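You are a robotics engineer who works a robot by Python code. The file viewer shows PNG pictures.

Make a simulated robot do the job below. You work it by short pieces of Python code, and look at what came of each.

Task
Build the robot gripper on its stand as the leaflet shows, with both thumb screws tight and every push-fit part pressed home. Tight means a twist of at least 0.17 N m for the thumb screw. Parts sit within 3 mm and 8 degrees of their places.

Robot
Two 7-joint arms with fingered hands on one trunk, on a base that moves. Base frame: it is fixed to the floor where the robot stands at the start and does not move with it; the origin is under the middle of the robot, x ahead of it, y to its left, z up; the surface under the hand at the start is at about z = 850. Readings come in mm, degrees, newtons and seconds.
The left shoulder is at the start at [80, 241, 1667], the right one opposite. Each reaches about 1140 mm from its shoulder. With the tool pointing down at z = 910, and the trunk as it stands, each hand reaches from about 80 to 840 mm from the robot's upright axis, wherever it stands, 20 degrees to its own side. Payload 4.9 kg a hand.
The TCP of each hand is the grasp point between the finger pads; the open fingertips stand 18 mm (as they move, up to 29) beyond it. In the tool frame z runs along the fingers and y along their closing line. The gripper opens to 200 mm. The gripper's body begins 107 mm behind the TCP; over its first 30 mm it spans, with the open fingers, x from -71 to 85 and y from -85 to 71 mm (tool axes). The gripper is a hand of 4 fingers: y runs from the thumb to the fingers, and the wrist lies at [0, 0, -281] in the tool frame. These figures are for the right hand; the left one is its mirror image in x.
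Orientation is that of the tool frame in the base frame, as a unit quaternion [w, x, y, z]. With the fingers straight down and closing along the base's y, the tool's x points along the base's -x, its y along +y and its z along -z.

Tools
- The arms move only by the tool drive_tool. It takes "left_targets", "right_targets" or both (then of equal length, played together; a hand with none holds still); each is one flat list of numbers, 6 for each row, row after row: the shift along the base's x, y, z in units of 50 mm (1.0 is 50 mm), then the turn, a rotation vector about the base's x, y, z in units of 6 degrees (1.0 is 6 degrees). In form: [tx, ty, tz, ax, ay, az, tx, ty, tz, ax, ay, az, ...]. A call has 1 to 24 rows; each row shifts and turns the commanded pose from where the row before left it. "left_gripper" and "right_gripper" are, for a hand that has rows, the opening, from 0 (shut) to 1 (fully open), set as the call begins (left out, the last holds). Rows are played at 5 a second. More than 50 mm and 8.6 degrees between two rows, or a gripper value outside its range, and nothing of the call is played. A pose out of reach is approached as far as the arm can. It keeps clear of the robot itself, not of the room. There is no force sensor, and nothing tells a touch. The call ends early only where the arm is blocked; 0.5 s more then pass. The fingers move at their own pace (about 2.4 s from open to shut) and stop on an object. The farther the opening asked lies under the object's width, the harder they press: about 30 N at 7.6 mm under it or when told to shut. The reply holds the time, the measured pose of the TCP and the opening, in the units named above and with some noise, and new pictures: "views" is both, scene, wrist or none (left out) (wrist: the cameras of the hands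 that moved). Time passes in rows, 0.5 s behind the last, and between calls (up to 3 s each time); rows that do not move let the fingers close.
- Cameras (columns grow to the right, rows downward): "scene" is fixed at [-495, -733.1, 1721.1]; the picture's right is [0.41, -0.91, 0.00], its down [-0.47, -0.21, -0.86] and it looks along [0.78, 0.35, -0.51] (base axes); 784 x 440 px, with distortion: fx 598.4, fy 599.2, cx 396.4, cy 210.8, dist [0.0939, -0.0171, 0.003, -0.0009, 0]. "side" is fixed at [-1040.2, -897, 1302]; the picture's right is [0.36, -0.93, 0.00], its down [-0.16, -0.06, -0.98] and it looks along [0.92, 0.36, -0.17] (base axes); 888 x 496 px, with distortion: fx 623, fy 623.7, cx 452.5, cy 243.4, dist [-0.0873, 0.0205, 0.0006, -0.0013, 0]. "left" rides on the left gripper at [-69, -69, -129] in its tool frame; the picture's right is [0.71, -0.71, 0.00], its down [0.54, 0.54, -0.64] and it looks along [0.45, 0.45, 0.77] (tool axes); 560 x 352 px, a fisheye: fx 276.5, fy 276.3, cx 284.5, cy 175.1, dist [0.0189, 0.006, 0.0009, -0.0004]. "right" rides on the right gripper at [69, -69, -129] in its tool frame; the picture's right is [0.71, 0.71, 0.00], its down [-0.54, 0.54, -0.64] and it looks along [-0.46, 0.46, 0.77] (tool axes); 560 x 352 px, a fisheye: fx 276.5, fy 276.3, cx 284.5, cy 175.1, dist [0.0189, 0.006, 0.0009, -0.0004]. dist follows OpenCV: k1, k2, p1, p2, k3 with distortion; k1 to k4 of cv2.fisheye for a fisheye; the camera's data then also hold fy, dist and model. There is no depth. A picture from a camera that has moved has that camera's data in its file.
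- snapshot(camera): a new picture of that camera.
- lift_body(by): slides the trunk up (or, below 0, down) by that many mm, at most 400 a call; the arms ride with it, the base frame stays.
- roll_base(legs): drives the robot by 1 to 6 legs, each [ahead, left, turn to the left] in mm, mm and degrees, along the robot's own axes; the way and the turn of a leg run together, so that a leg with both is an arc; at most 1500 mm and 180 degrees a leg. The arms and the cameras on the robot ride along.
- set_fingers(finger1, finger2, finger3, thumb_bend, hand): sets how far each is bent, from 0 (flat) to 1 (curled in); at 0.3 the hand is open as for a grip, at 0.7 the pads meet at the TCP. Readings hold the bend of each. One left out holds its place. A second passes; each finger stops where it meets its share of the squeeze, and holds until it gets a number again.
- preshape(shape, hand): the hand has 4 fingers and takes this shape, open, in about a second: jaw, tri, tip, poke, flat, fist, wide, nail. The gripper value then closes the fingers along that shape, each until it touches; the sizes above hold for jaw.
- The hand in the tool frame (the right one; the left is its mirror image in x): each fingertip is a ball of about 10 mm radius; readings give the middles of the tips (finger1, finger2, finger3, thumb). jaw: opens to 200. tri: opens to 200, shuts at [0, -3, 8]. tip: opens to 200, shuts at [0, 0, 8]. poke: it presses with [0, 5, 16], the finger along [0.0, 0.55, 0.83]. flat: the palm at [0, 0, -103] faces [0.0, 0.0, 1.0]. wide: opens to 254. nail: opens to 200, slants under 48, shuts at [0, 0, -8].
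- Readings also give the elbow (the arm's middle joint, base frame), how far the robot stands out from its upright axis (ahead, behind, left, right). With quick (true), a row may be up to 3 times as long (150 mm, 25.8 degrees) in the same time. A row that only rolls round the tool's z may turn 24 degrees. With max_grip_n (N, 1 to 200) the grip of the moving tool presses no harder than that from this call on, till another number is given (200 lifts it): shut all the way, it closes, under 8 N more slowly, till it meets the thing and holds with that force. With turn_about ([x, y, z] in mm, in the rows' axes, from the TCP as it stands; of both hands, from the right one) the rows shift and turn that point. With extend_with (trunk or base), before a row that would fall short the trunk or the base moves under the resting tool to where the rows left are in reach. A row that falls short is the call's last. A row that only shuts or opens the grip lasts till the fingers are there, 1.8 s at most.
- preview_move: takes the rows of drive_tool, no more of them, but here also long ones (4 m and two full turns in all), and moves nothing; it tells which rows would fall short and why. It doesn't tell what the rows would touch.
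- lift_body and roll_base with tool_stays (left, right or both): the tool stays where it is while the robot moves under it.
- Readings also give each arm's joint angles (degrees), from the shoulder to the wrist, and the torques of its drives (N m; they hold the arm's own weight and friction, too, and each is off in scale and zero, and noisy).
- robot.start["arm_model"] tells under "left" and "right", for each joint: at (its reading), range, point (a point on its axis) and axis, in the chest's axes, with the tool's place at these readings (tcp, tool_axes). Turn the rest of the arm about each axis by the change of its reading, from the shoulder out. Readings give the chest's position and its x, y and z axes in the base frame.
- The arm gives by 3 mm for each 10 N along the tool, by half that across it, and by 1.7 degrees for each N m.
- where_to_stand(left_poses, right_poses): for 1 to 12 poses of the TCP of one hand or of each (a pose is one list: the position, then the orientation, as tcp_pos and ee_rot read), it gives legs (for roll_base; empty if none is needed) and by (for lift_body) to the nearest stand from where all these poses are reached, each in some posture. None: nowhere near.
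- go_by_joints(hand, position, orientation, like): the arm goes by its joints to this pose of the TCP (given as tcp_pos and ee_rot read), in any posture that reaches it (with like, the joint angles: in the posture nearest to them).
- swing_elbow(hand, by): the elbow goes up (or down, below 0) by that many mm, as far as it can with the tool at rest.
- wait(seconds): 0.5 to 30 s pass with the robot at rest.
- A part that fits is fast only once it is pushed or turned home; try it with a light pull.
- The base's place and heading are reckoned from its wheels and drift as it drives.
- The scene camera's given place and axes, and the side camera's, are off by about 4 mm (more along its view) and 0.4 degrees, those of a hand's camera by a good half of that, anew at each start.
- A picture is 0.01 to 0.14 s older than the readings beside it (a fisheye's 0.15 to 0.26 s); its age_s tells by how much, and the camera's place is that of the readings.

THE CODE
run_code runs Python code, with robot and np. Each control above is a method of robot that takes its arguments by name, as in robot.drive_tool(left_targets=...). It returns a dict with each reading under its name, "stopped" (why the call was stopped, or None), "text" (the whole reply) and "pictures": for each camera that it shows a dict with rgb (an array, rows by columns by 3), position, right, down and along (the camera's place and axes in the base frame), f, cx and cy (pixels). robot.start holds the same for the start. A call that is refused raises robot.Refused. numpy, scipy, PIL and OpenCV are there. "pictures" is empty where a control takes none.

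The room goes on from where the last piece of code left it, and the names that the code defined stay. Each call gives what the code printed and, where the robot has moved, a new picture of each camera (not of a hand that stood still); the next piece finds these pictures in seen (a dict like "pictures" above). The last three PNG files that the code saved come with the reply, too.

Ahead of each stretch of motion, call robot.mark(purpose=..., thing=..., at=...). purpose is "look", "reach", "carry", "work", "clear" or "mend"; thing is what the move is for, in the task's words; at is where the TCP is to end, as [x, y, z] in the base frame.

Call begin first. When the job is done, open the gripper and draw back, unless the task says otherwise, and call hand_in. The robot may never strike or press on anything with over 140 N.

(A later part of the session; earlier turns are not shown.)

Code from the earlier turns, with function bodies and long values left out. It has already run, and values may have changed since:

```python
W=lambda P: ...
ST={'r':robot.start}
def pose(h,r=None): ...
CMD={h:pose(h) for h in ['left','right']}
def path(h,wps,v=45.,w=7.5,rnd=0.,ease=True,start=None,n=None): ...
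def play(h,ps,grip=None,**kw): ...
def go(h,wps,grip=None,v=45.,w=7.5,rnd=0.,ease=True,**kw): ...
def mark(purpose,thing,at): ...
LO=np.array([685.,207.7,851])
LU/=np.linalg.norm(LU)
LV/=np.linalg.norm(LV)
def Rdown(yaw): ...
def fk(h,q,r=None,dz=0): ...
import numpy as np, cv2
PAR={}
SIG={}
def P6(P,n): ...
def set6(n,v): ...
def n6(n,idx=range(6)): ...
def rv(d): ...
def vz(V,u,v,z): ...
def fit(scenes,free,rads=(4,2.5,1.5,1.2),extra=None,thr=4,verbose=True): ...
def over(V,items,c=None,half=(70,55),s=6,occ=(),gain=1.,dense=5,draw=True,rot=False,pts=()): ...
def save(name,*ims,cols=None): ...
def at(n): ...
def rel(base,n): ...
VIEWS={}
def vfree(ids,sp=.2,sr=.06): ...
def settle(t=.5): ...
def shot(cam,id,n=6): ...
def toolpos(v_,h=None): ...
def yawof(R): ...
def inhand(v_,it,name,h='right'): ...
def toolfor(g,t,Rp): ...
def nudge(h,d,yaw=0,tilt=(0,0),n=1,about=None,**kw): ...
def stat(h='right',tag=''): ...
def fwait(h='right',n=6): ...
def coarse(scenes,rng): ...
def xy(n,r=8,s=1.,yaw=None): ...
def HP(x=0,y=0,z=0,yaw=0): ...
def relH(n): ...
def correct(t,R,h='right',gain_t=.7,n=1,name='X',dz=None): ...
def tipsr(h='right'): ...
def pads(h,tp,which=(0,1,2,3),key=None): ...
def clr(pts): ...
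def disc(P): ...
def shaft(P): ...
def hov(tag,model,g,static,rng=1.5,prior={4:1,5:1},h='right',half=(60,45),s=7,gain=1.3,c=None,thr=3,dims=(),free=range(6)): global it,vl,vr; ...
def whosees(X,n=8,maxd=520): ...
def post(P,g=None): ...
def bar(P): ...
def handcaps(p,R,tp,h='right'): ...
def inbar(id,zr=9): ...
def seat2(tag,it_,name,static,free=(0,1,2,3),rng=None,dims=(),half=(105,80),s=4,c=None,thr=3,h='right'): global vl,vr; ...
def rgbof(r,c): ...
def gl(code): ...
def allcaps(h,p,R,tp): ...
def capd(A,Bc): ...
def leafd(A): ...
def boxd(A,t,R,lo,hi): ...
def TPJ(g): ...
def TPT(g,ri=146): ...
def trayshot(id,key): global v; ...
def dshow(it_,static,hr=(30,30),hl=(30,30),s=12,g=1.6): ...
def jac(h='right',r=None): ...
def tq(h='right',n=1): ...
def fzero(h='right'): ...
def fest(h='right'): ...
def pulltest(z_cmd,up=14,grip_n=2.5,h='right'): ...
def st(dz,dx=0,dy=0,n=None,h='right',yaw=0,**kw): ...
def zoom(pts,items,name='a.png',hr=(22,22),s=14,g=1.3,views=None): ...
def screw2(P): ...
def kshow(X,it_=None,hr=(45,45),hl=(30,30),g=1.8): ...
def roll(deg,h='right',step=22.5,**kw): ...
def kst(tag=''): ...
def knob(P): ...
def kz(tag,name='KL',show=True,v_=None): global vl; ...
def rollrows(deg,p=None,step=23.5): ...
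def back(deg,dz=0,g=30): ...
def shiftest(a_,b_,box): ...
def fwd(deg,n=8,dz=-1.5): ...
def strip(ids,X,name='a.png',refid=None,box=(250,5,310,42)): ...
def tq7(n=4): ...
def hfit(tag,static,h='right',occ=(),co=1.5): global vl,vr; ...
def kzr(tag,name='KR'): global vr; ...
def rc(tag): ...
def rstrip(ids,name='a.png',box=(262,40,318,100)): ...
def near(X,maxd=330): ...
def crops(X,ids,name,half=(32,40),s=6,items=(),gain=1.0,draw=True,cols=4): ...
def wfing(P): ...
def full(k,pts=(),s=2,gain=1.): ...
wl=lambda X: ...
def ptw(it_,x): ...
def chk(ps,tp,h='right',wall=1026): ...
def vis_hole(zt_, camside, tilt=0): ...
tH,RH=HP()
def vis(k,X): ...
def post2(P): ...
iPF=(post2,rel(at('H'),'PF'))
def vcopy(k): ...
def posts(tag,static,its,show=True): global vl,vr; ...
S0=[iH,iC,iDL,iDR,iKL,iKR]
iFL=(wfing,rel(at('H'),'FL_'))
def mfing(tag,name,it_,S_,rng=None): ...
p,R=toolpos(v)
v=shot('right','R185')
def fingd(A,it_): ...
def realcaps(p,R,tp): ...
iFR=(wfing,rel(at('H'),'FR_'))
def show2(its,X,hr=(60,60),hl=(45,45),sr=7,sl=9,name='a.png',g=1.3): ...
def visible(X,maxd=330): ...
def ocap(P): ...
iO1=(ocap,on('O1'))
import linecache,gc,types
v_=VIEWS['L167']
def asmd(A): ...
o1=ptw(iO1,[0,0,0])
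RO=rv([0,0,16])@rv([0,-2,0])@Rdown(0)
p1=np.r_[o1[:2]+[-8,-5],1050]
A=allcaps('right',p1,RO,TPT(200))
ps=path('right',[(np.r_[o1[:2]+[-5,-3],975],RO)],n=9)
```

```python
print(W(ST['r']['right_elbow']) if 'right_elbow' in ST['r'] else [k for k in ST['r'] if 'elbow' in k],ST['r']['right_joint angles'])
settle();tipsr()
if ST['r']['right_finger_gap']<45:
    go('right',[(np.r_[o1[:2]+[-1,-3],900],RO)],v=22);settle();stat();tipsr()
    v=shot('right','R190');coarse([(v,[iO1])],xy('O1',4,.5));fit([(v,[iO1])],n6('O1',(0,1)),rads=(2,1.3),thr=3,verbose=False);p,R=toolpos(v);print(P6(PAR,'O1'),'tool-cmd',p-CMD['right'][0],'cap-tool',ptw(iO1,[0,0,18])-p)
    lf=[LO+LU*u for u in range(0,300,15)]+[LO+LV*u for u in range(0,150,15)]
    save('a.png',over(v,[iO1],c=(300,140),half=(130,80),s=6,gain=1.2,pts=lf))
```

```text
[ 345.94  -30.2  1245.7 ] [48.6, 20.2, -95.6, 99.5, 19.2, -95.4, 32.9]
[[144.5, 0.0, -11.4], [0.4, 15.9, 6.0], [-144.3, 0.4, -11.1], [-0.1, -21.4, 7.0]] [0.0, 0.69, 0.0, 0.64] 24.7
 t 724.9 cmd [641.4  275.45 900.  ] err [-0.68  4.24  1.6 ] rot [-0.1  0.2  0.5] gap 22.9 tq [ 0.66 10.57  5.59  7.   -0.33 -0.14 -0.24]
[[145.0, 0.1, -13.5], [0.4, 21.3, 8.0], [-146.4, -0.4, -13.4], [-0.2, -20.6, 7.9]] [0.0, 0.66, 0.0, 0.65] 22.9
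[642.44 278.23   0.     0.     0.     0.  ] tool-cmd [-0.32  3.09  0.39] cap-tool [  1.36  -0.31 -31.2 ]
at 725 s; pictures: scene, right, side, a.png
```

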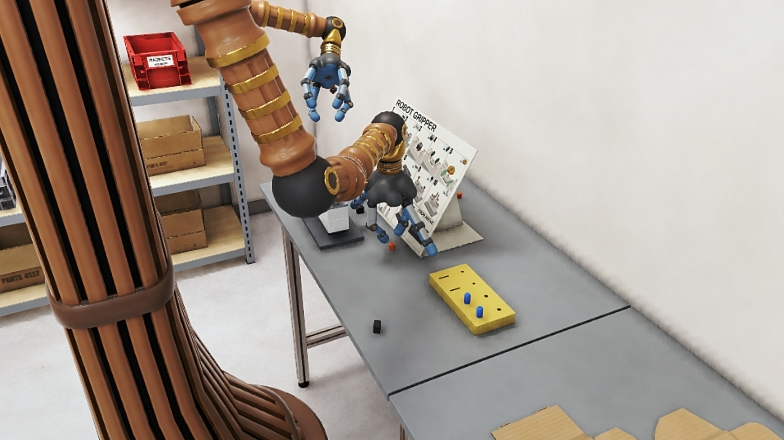

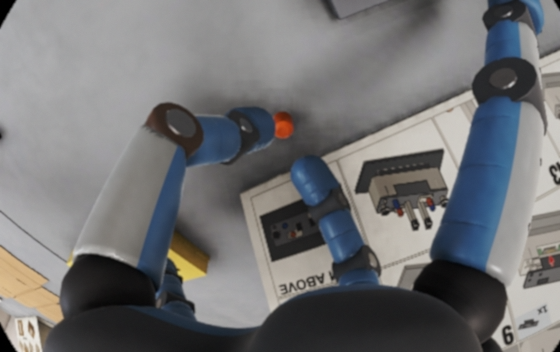

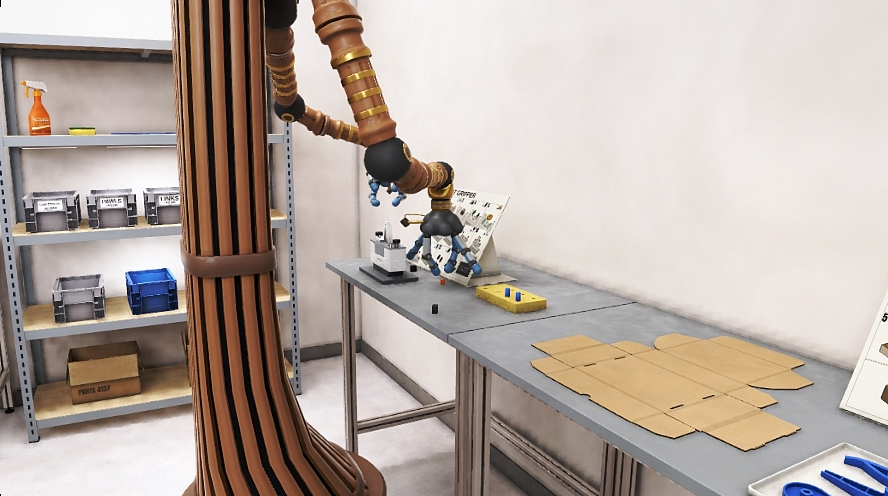

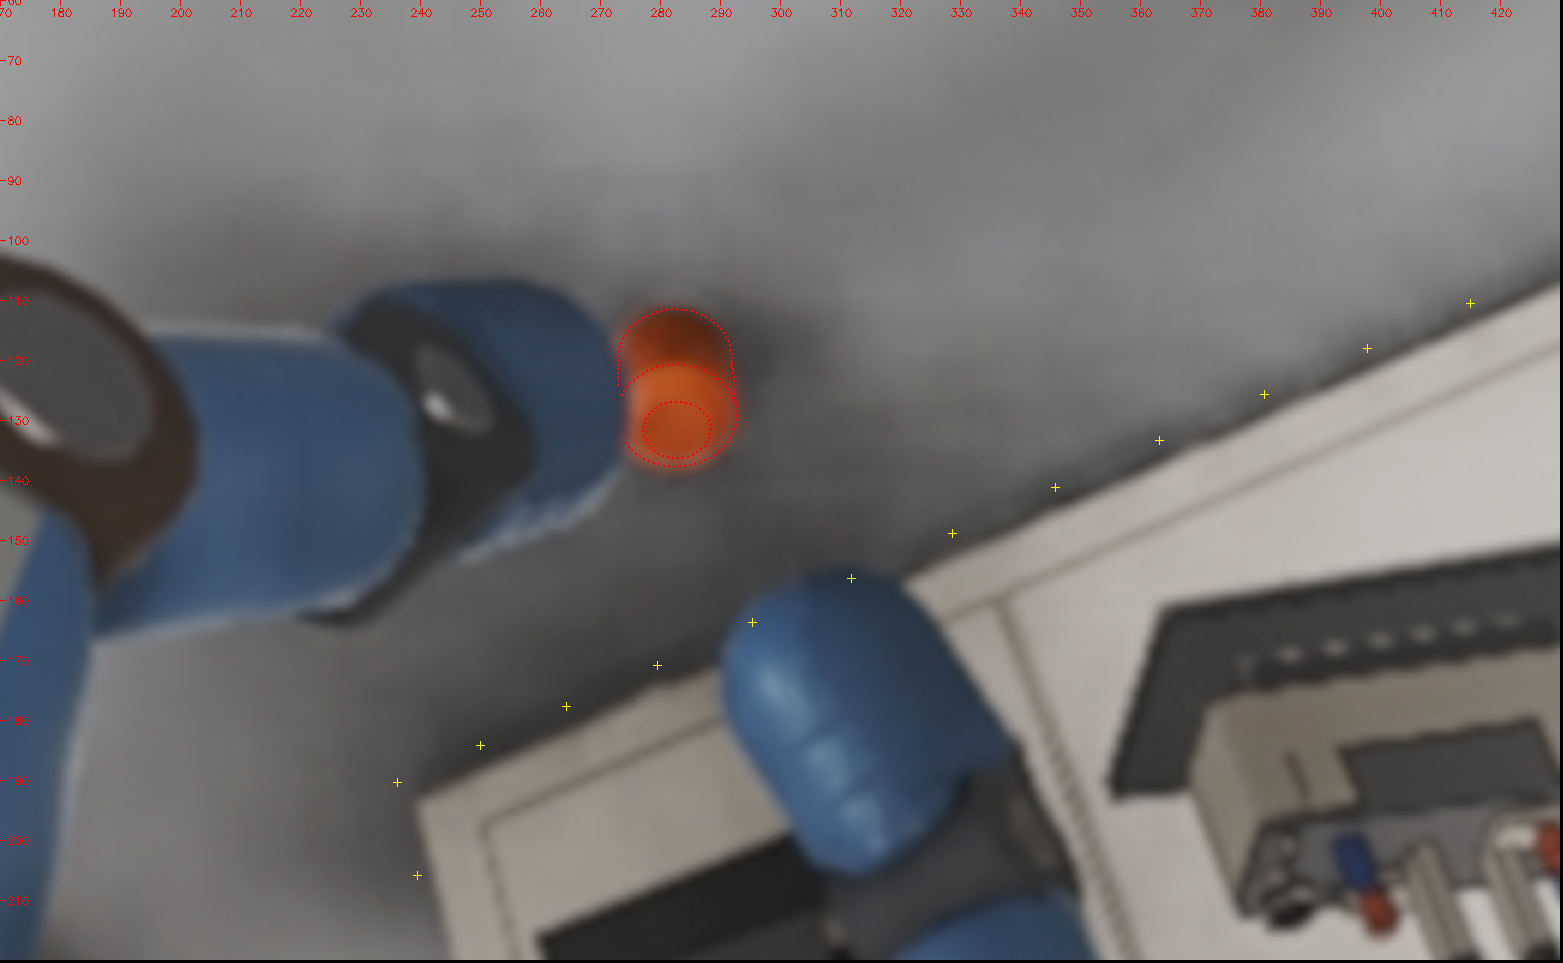

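```python
c_=CMD['right'][0]+[1.1,-.3,0];fzero()
go('right',[(np.r_[c_[:2],890],None),(np.r_[c_[:2],871.5],None)],v=10);print(fest());st(-2.5)
v=shot('right','R191');fit([(v,[iO1])],vfree(['R191'],1,.1),rads=(2,1.3),thr=3,verbose=False);p,R=toolpos(v);tp=np.array(ST['r']['right_fingertips']);mid=p+R@(tp[1]+tp[3])/2
print('tool-cmd',p-CMD['right'][0],'cap-mid',ptw(iO1,[0,0,10])-mid,'in tool',(ptw(iO1,[0,0,10])-mid)@R)
save('a.png',over(v,[iO1,pads('right',tp,(1,3))],c=(283,145),half=(50,45),s=9,gain=1.2))
```

```text
[-0.    0.08 -0.28]
cmdz 869.0 z 870.1 yield 1.1 F [-1.6 -0.3  3. ] gap 23.1 xyerr [-0.8  3.4]
tool-cmd [-1.41  2.74 -1.74] cap-mid [0.3  0.42 1.65] in tool [ 0.31  0.46 -1.64]
at 727 s; pictures: scene, right, side, a.png
```

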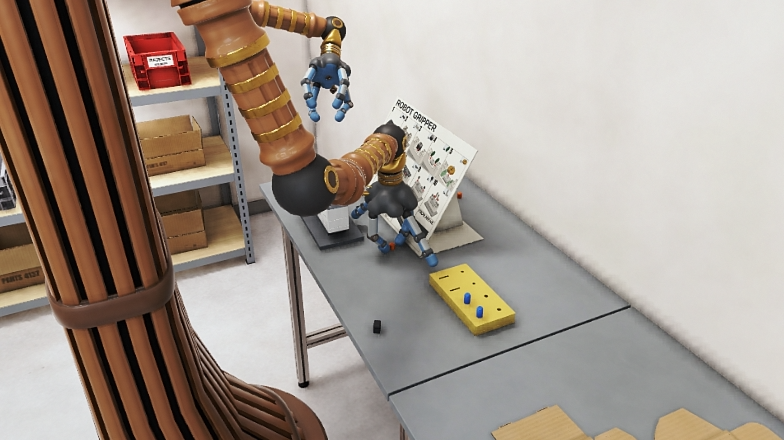

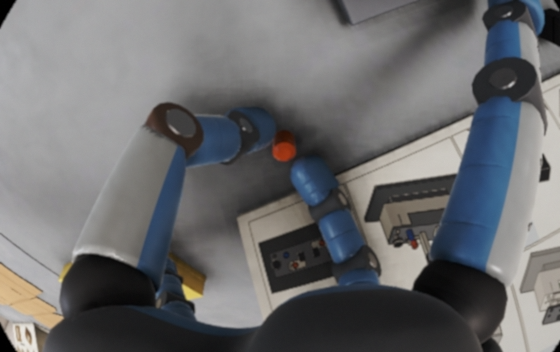

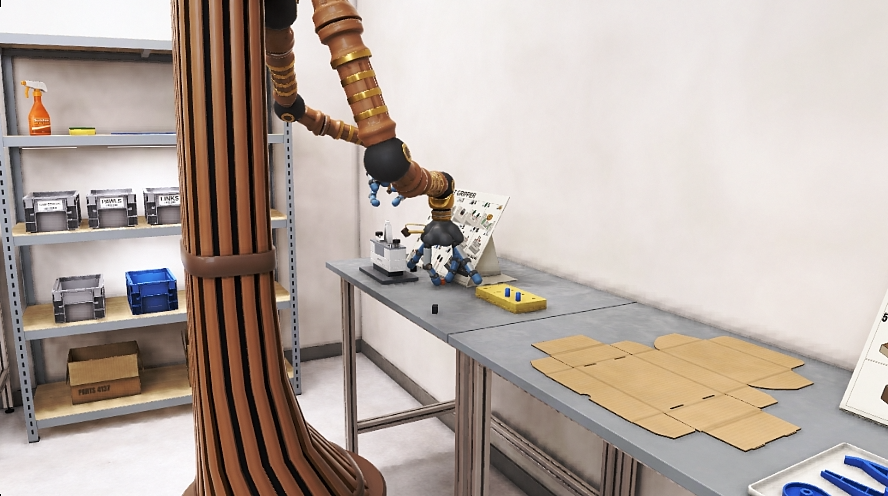

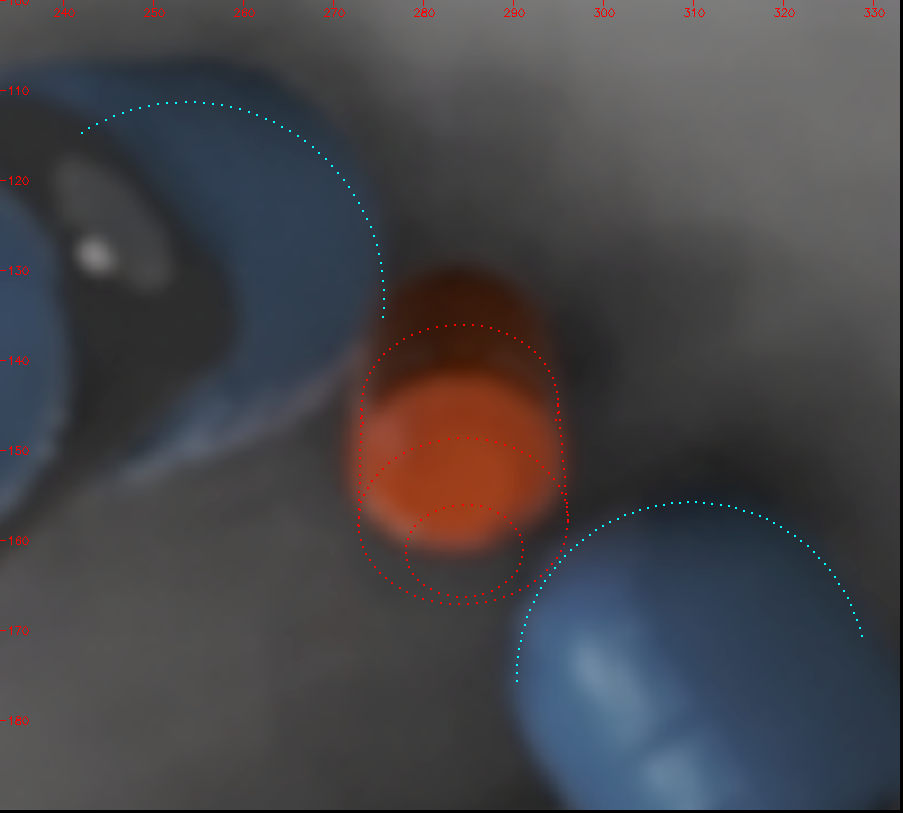

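```python
set6('v_R191',[0]*6);o1a=P6(PAR,'O1').copy()
coarse([(v,[iO1])],xy('O1',7,.5));fit([(v,[iO1])],n6('O1',(0,1)),rads=(2,1.3),thr=3,verbose=False);p,R=toolpos(v);mid=p+R@(tp[1]+tp[3])/2
print(o1a,P6(PAR,'O1'),'tool',p,'tool-cmd',p-CMD['right'][0],'cap-mid',ptw(iO1,[0,0,10])-mid,'in tool',(ptw(iO1,[0,0,10])-mid)@R)
settle();v3=shot('right','R192');print(toolpos(v3)[0],fest())
cn=vz(VIEWS['R190'],239.5,193.5,852);print(cn)
save('a.png',over(v,[iO1],c=(265,175),half=(50,60),s=7,gain=1.2,pts=[cn]),over(v3,[iO1],c=(265,175),half=(50,60),s=7,gain=1.2,pts=[cn]),cols=2)
```

```text
[642.44 278.23   0.     0.     0.     0.  ] [638.74 280.84   0.     0.     0.     0.  ] tool [641.61 278.57 867.28] tool-cmd [-0.9   3.43 -1.72] cap-mid [-3.91  2.35  1.64] in tool [ 3.36 -3.03 -1.73]
[641.48 278.54 867.43] [-0.99  0.26  1.63]
[688.97 208.68 852.  ]
at 727 s; pictures: scene, side, a.png
```

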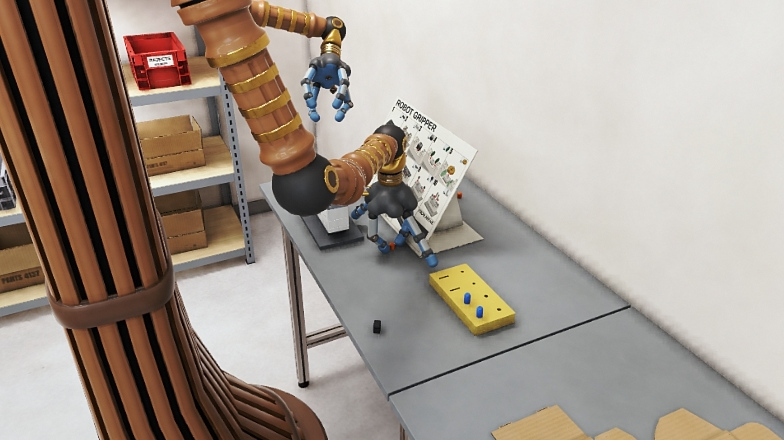

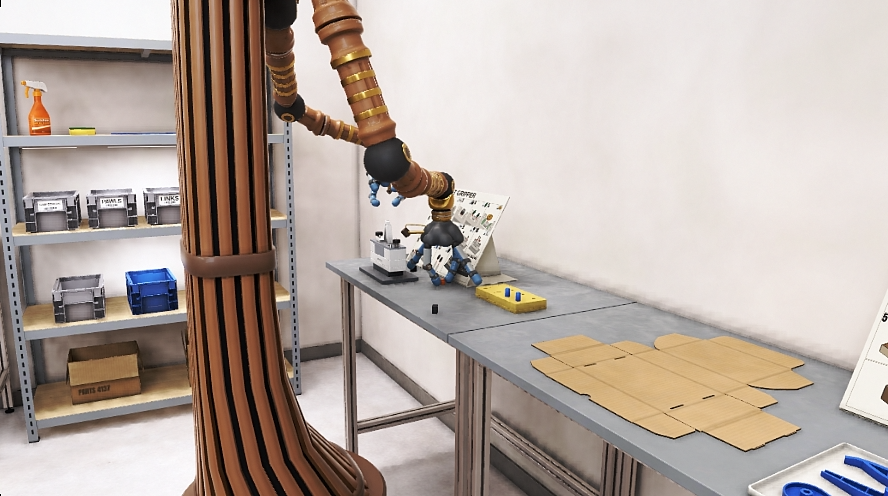

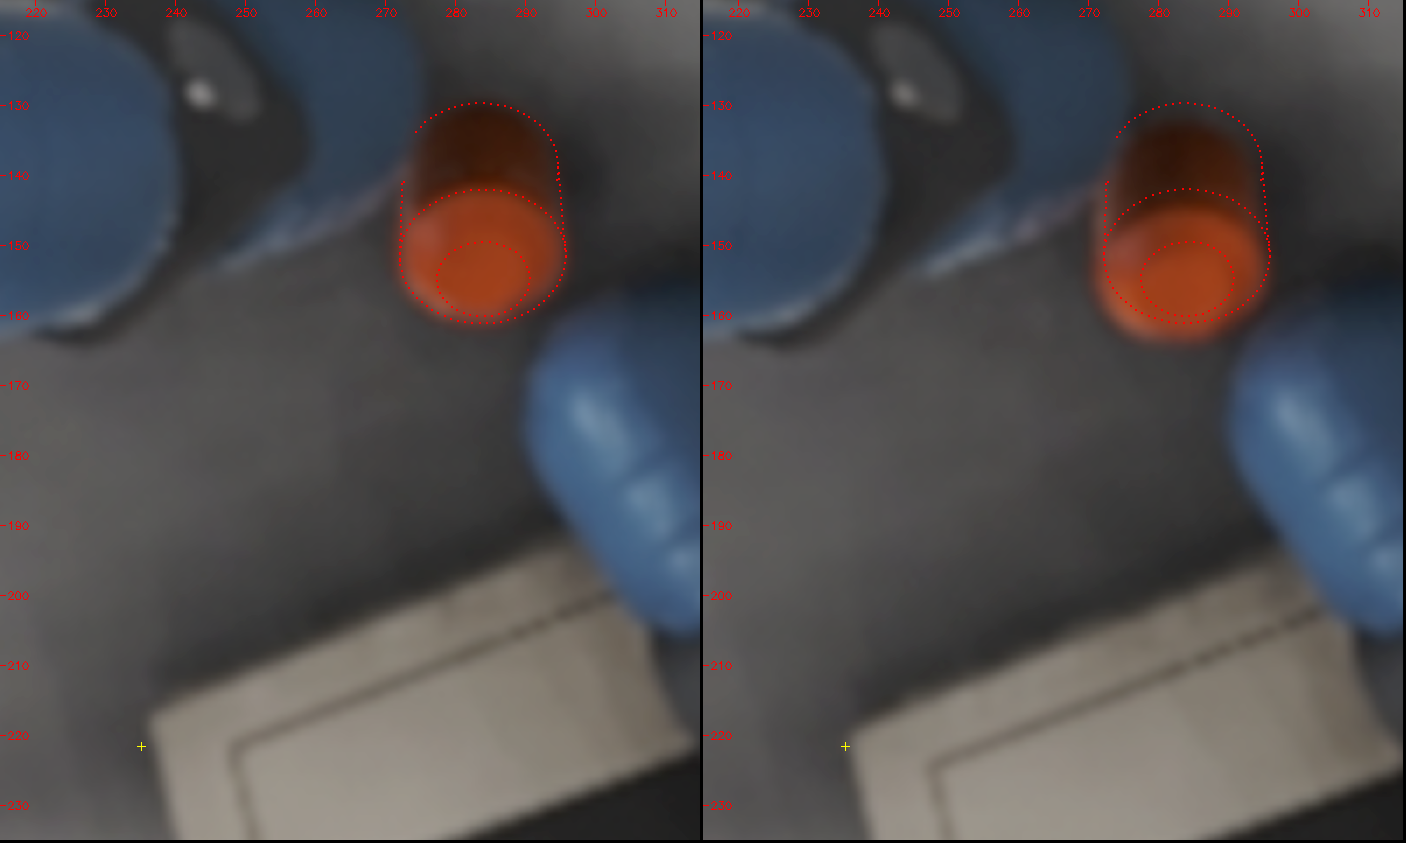

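```python
zs=[]
for k in range(3): zs.append(pose('right')[0][2])
print(zs,ST['r']['right_fingertips'])
tp=np.array(ST['r']['right_fingertips'])
for z_ in(867.4,869.5,871):
    set6('v_R192',[0,0,z_-867.43,0,0,0]);set6('O1',o1a);coarse([(v3,[iO1])],xy('O1',5,.5));fit([(v3,[iO1])],n6('O1',(0,1)),rads=(2,1.3),thr=3,verbose=False);p,R=toolpos(v3);mid=p+R@(tp[1]+tp[3])/2
    print(z_,P6(PAR,'O1')[:2],'in tool',(ptw(iO1,[0,0,10])-mid)@R,'corner',vz(v3,236,220,852))
```

```text
[np.float64(870.2), np.float64(870.2), np.float64(870.2)] [[145.0, 0.1, -13.5], [0.4, 21.3, 8.0], [-146.4, -0.4, -13.4], [-1.1, -19.8, 7.5]]
867.4 [640.36 279.51] in tool [ 1.62 -1.73 -1.57] corner [687.6  210.35 852.  ]
869.5 [641.61 278.79] in tool [ 0.57 -0.8   0.56] corner [689.56 208.67 852.  ]
871 [642.55 278.23] in tool [-0.22 -0.09  2.09] corner [690.96 207.48 852.  ]
at 727 s; pictures: none, as the robot has not moved
```

```python
set6('v_R192',[0,0,2.1,0,0,0]);set6('O1',[641.7,278.7,0,0,0,0])
nudge('right',[-.1,.3,.5],n=2,grip=0,max_grip_n=6);fwait();tipsr();print(fest())
v=shot('right','R193')
mark('carry','orange cap',HP(-13.5,36,105)[0])
go('right',[(CMD['right'][0]+[-1,0,25],None)],v=9);settle();tipsr()
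v2=shot('right','R194')
save('a.png',over(v,[iO1],c=(283,150),half=(40,40),s=10,gain=1.2,draw=False),over(v2,[iO1],c=(283,150),half=(40,40),s=10,gain=1.2,draw=False),cols=2)
```

```text
[[131.4, 0.3, -0.7], [0.2, 16.7, 7.9], [-129.6, 0.2, -2.1], [-0.8, -14.4, 7.7]] [0.15, 0.68, 0.16, 0.68] 12.3
[-0.44  0.02  1.73]
[[130.0, 0.0, -2.1], [0.2, 16.7, 7.9], [-129.6, 0.2, -2.1], [-0.8, -14.4, 7.7]] [0.16, 0.68, 0.16, 0.68] 12.4
at 731 s; pictures: scene, right, side, a.png
```

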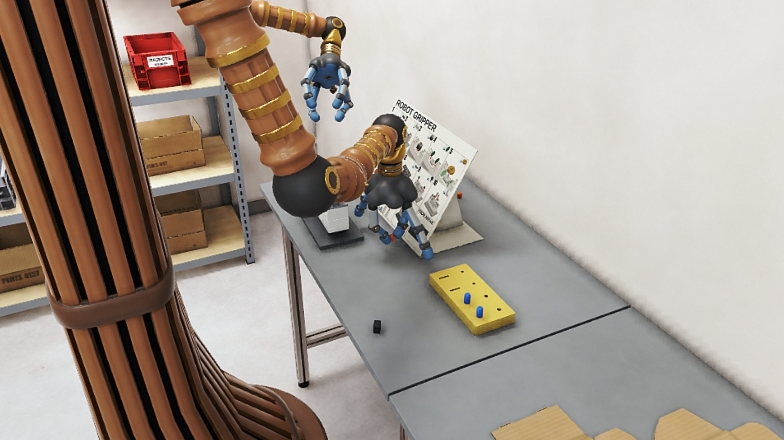

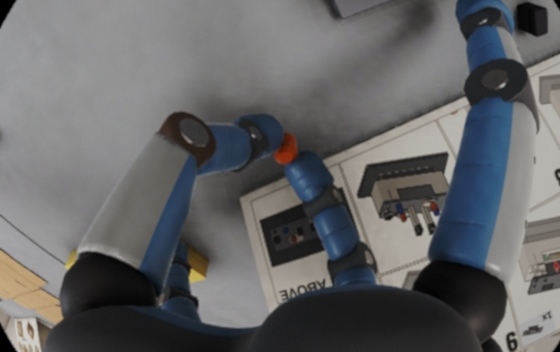

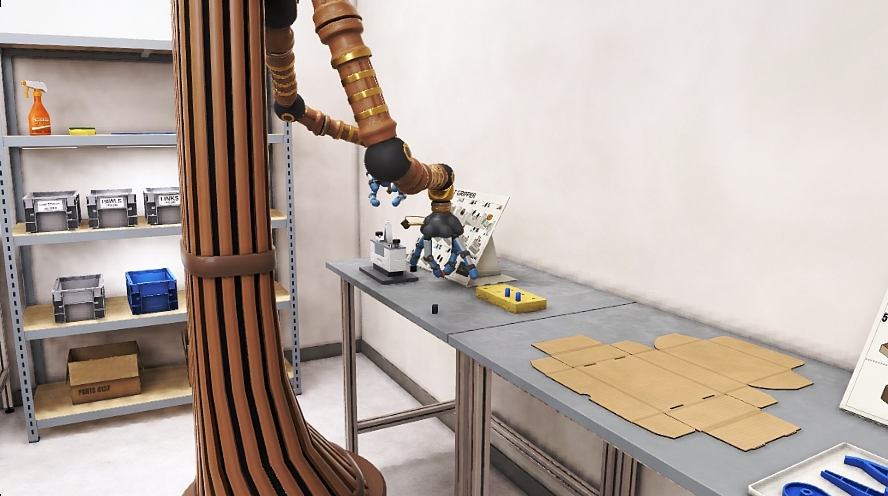

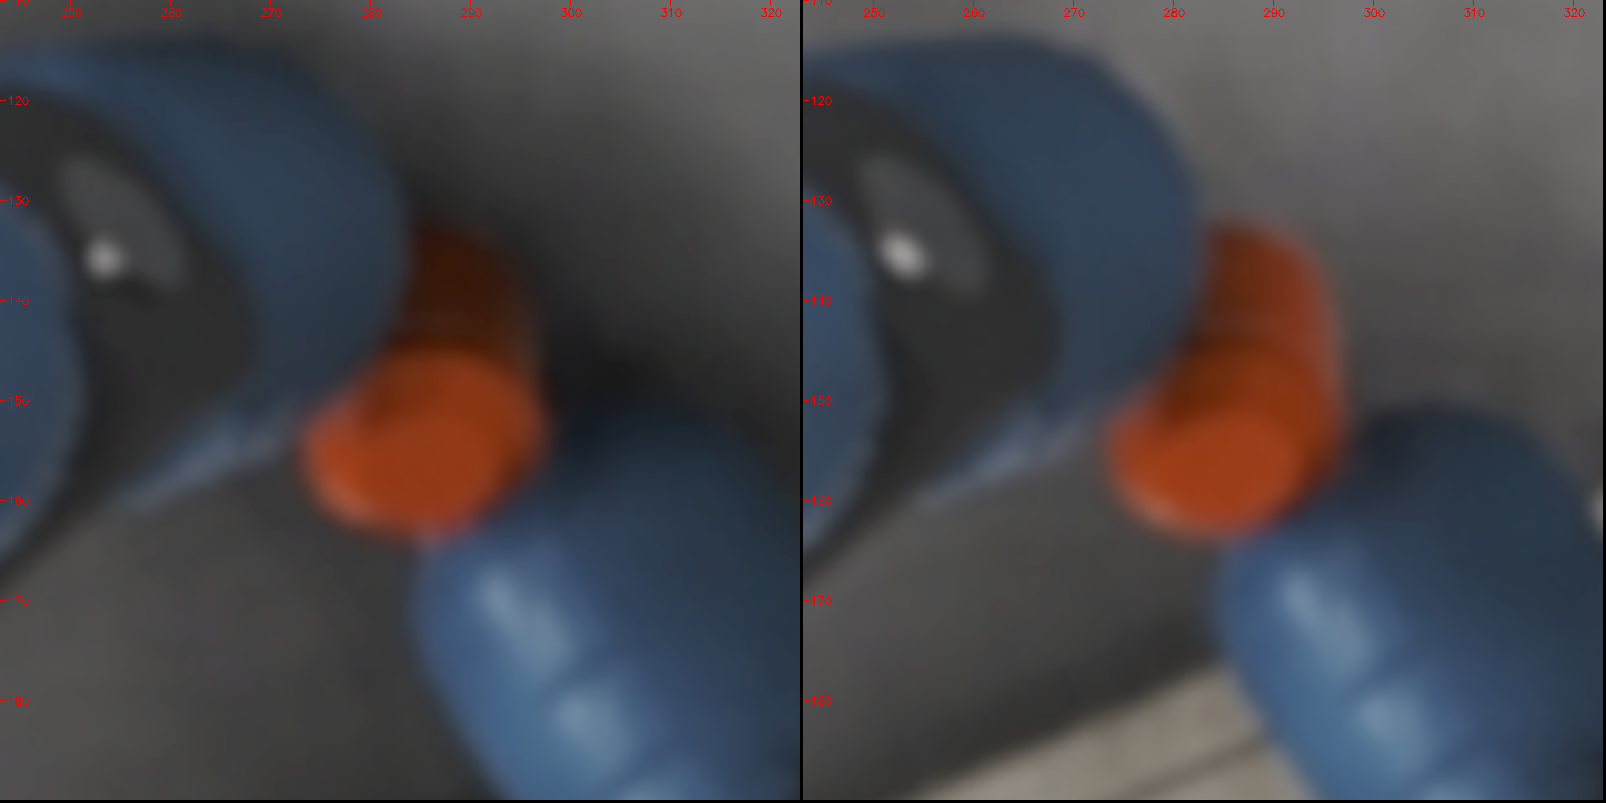

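```python
iX=(ocap,at('X'));p,R=toolpos(v2);set6('X',[*(p+R@[0,1,18.7]),0,0,0]);SIG['X.2']=(PAR['X.2'],.3)
for i in(4,5): SIG['X.%d'%i]=(0,2)
coarse([(v2,[iX])],xy('X',3,.5));fit([(v2,[iX])],n6('X',(0,1,2,4,5)),rads=(1.8,1.3),thr=3,verbose=False);print(P6(PAR,'X'))
for n_ in n6('X'): SIG.pop(n_,None)
inhand(v2,iX,'gO');tp=ST['r']['right_fingertips']
save('a.png',over(v2,[iX],c=(283,150),half=(30,30),s=12,gain=1.2))
Xyaw=PAR['X.3']-yawof(R)
set6('FU',[-13.5,36.2,76.5,0,0,0]);iFU=(wfing,rel(at('H'),'FU'))
for yw in(10,20,30,40,50):
    t_,R_=HP(-13.5,36.2,84,yw+Xyaw);pt,Rt=toolfor('gO',t_,R_);A=allcaps('right',pt,Rt,tp);A2=allcaps('right',pt,Rt,TPT(24))
    print(yw,round(yawof(Rt)),'upright',[round(min(boxd(a_,*iFU[1](PAR,None),[5,-24,0],[22,-14,68]),fingd(a_,iFR)),1) for a_ in(A,A2)],'all',round(asmd(A),1),round(asmd(A2),1));chk([(pt,Rt)],TPT(24))
```

```text
[643.68 278.84 875.63   0.    -0.04   0.22]
gO [  0.97   0.91 -18.66 -16.41   0.18   1.98]
10 8 upright [np.float64(4.0), np.float64(4.7)] all -1.6 5.9
clear leaflet 163 wall 432 other hand 109
20 18 upright [np.float64(7.0), np.float64(8.6)] all 8.3 9.8
clear leaflet 162 wall 434 other hand 122
30 28 upright [np.float64(7.8), np.float64(12.3)] all 9.4 7.1
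clear leaflet 141 wall 423 other hand 131
40 38 upright [np.float64(5.5), np.float64(11.8)] all 6.5 3.5
clear leaflet 122 wall 401 other hand 127
50 48 upright [np.float64(3.0), np.float64(8.5)] all 4.0 0.4
clear leaflet 104 wall 382 other hand 125
at 731 s; pictures: a.png
```

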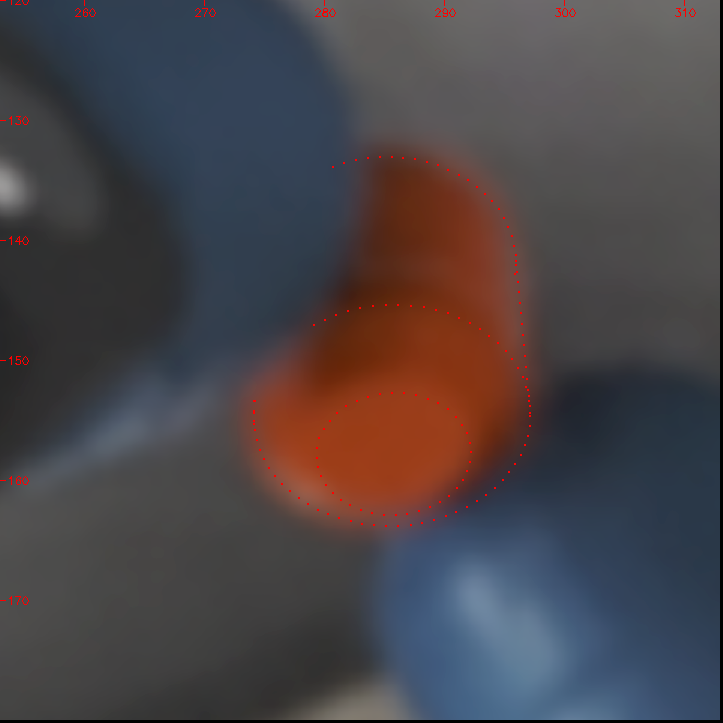

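```python
t_,R_=HP(-13.4,36.3,98.5,27+Xyaw);pt,Rt=toolfor('gO',t_,R_);TC=np.array([0.2,3.3,-1.2]);pc=pt-TC;c0=CMD['right'][0]
wps=[([c0[0]+2,c0[1]-4,1000],None),([630,290,1068],None),(np.r_[pc[:2]+[3,-5],1070],Rt),(np.r_[pc[:2],1045],Rt),(pc,Rt)]
ps=path('right',wps,rnd=.7,v=36);m=chk(ps,tp);ma=[round(asmd(allcaps('right',*x,tp))) for x in ps];print(ma)
if m[0]>8 and min(ma)>4:
    play('right',ps);settle();stat();tipsr()
    set6('PF',[-13.4,36.3,0,0,0,0]);SF=S0+[iFL,iFR]
    hov('195',ocap,'gO',SF+[iPF],rng=1.5,half=(35,35),s=12,free=(0,1,2,4,5),prior={2:1,4:1.5,5:1.5})
```

```text
clear leaflet 28 wall 315 other hand 123
[32, 33, 40, 59, 57, 51, 38, 36, 52, 32, 23, 22, 14, 10, 9]
 t 735.0 cmd [ 520.5   486.13 1002.39] err [ 0.39  5.13 -0.69] rot [-0.   0.1  0.2] gap 13.0 tq [ 0.86 17.16  6.27  7.03 -0.32 -0.04 -0.28]
[[129.2, -0.3, -1.7], [-0.2, 16.7, 8.0], [-130.6, -0.1, -0.6], [0.1, -13.4, 6.8]] [0.16, 0.68, 0.16, 0.68] 13.0
gO [  0.32   1.94 -18.35 -16.4    0.25   2.69]
rel [-14.72  38.58  98.78  10.9   -0.32   0.86] tool-cmd [ 0.06  4.98 -1.2 ] {}
at 735 s; pictures: scene, right, side, a.png
```

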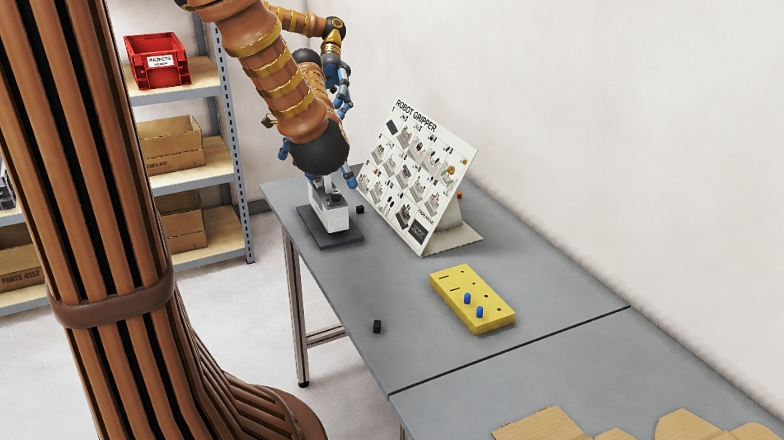

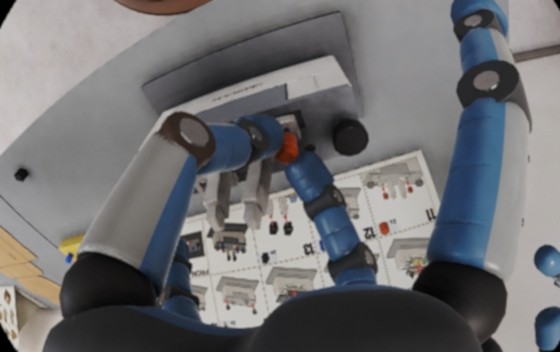

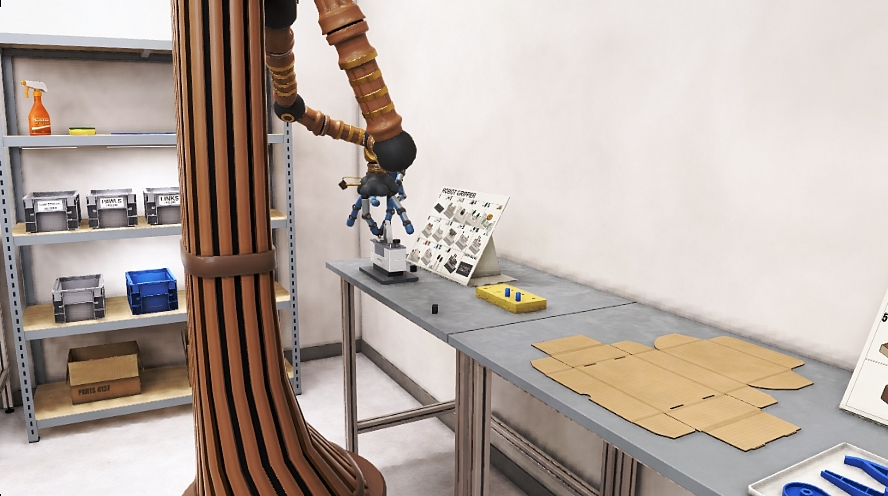

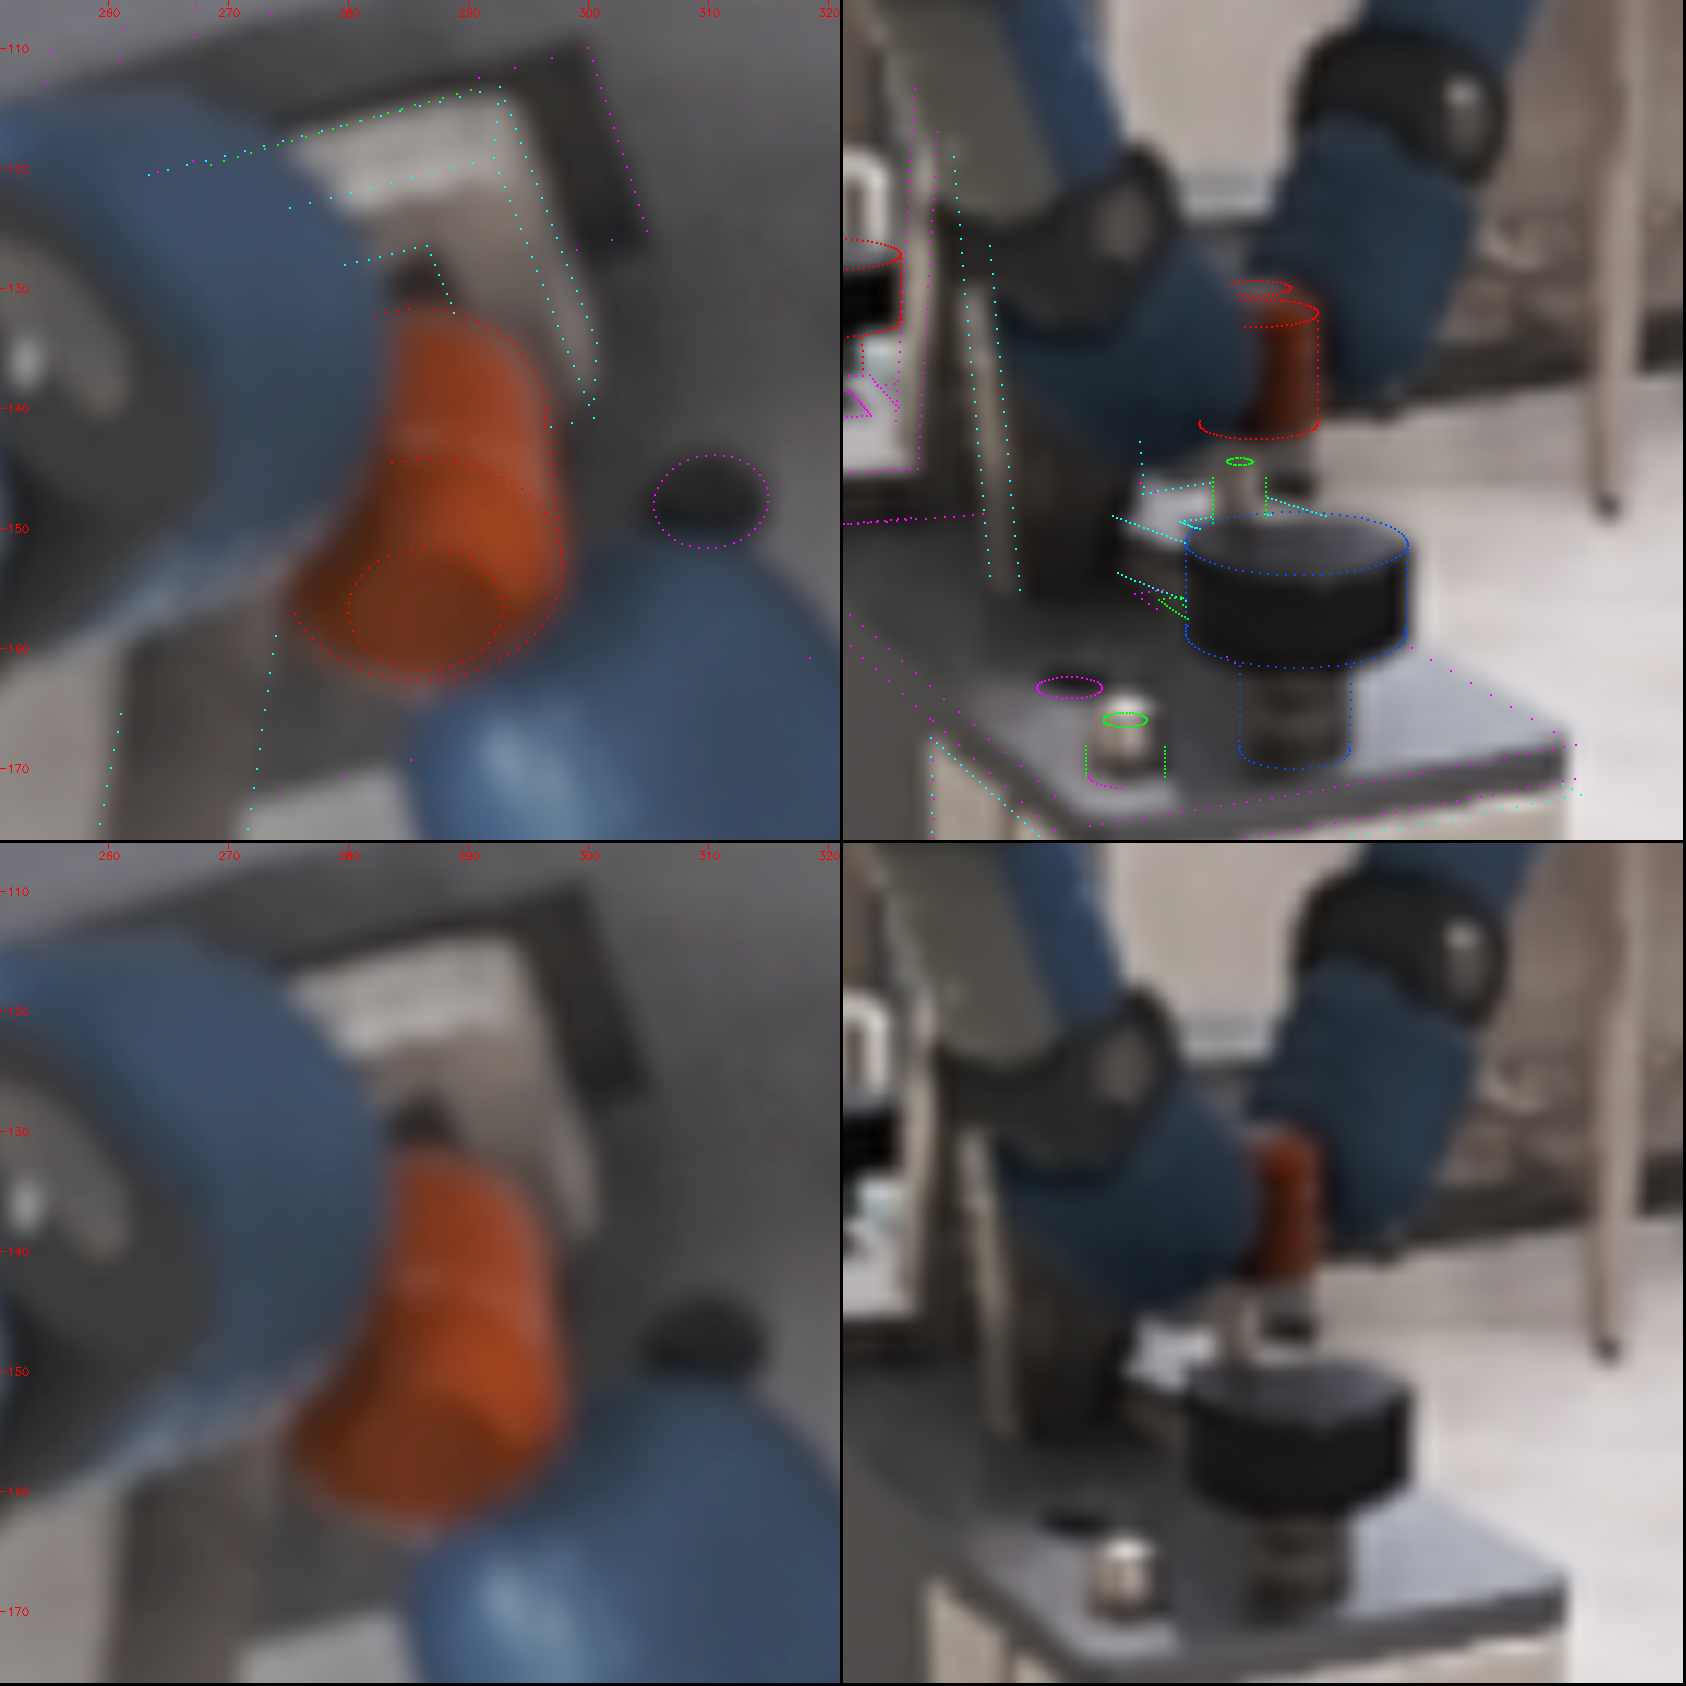

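```python
set6('PF',[-13.35,36.5,0,0,0,0])
t_,R_=HP(-13.35,36.5,96.8,relH('X')[3]);w1=correct(t_,R_,gain_t=.5);play('right',path('right',[w1],n=2,ease=False));settle();stat()
hov('196',ocap,'gO',SF+[iPF],rng=1,half=(35,35),s=12,free=(0,1,2,4,5),prior={2:1,4:1.5,5:1.5})
```

```text
corr [ 1.3  -2.12 -1.98] [ 0.29 -0.87 -0.  ]
 t 736.2 cmd [ 521.66  483.96 1000.39] err [-0.08  5.39 -0.29] rot [-0.1 -0.1  0.3] gap 13.0 tq [ 1.11 16.26  6.47  6.99 -0.4  -0.19 -0.27]
gO [ -0.4    2.49 -17.2  -16.37   0.12   2.66]
rel [-13.7   36.72  96.84  10.82  -0.72   0.46] tool-cmd [ 0.68  5.19 -2.24] {}
at 736 s; pictures: scene, side, a.png
```

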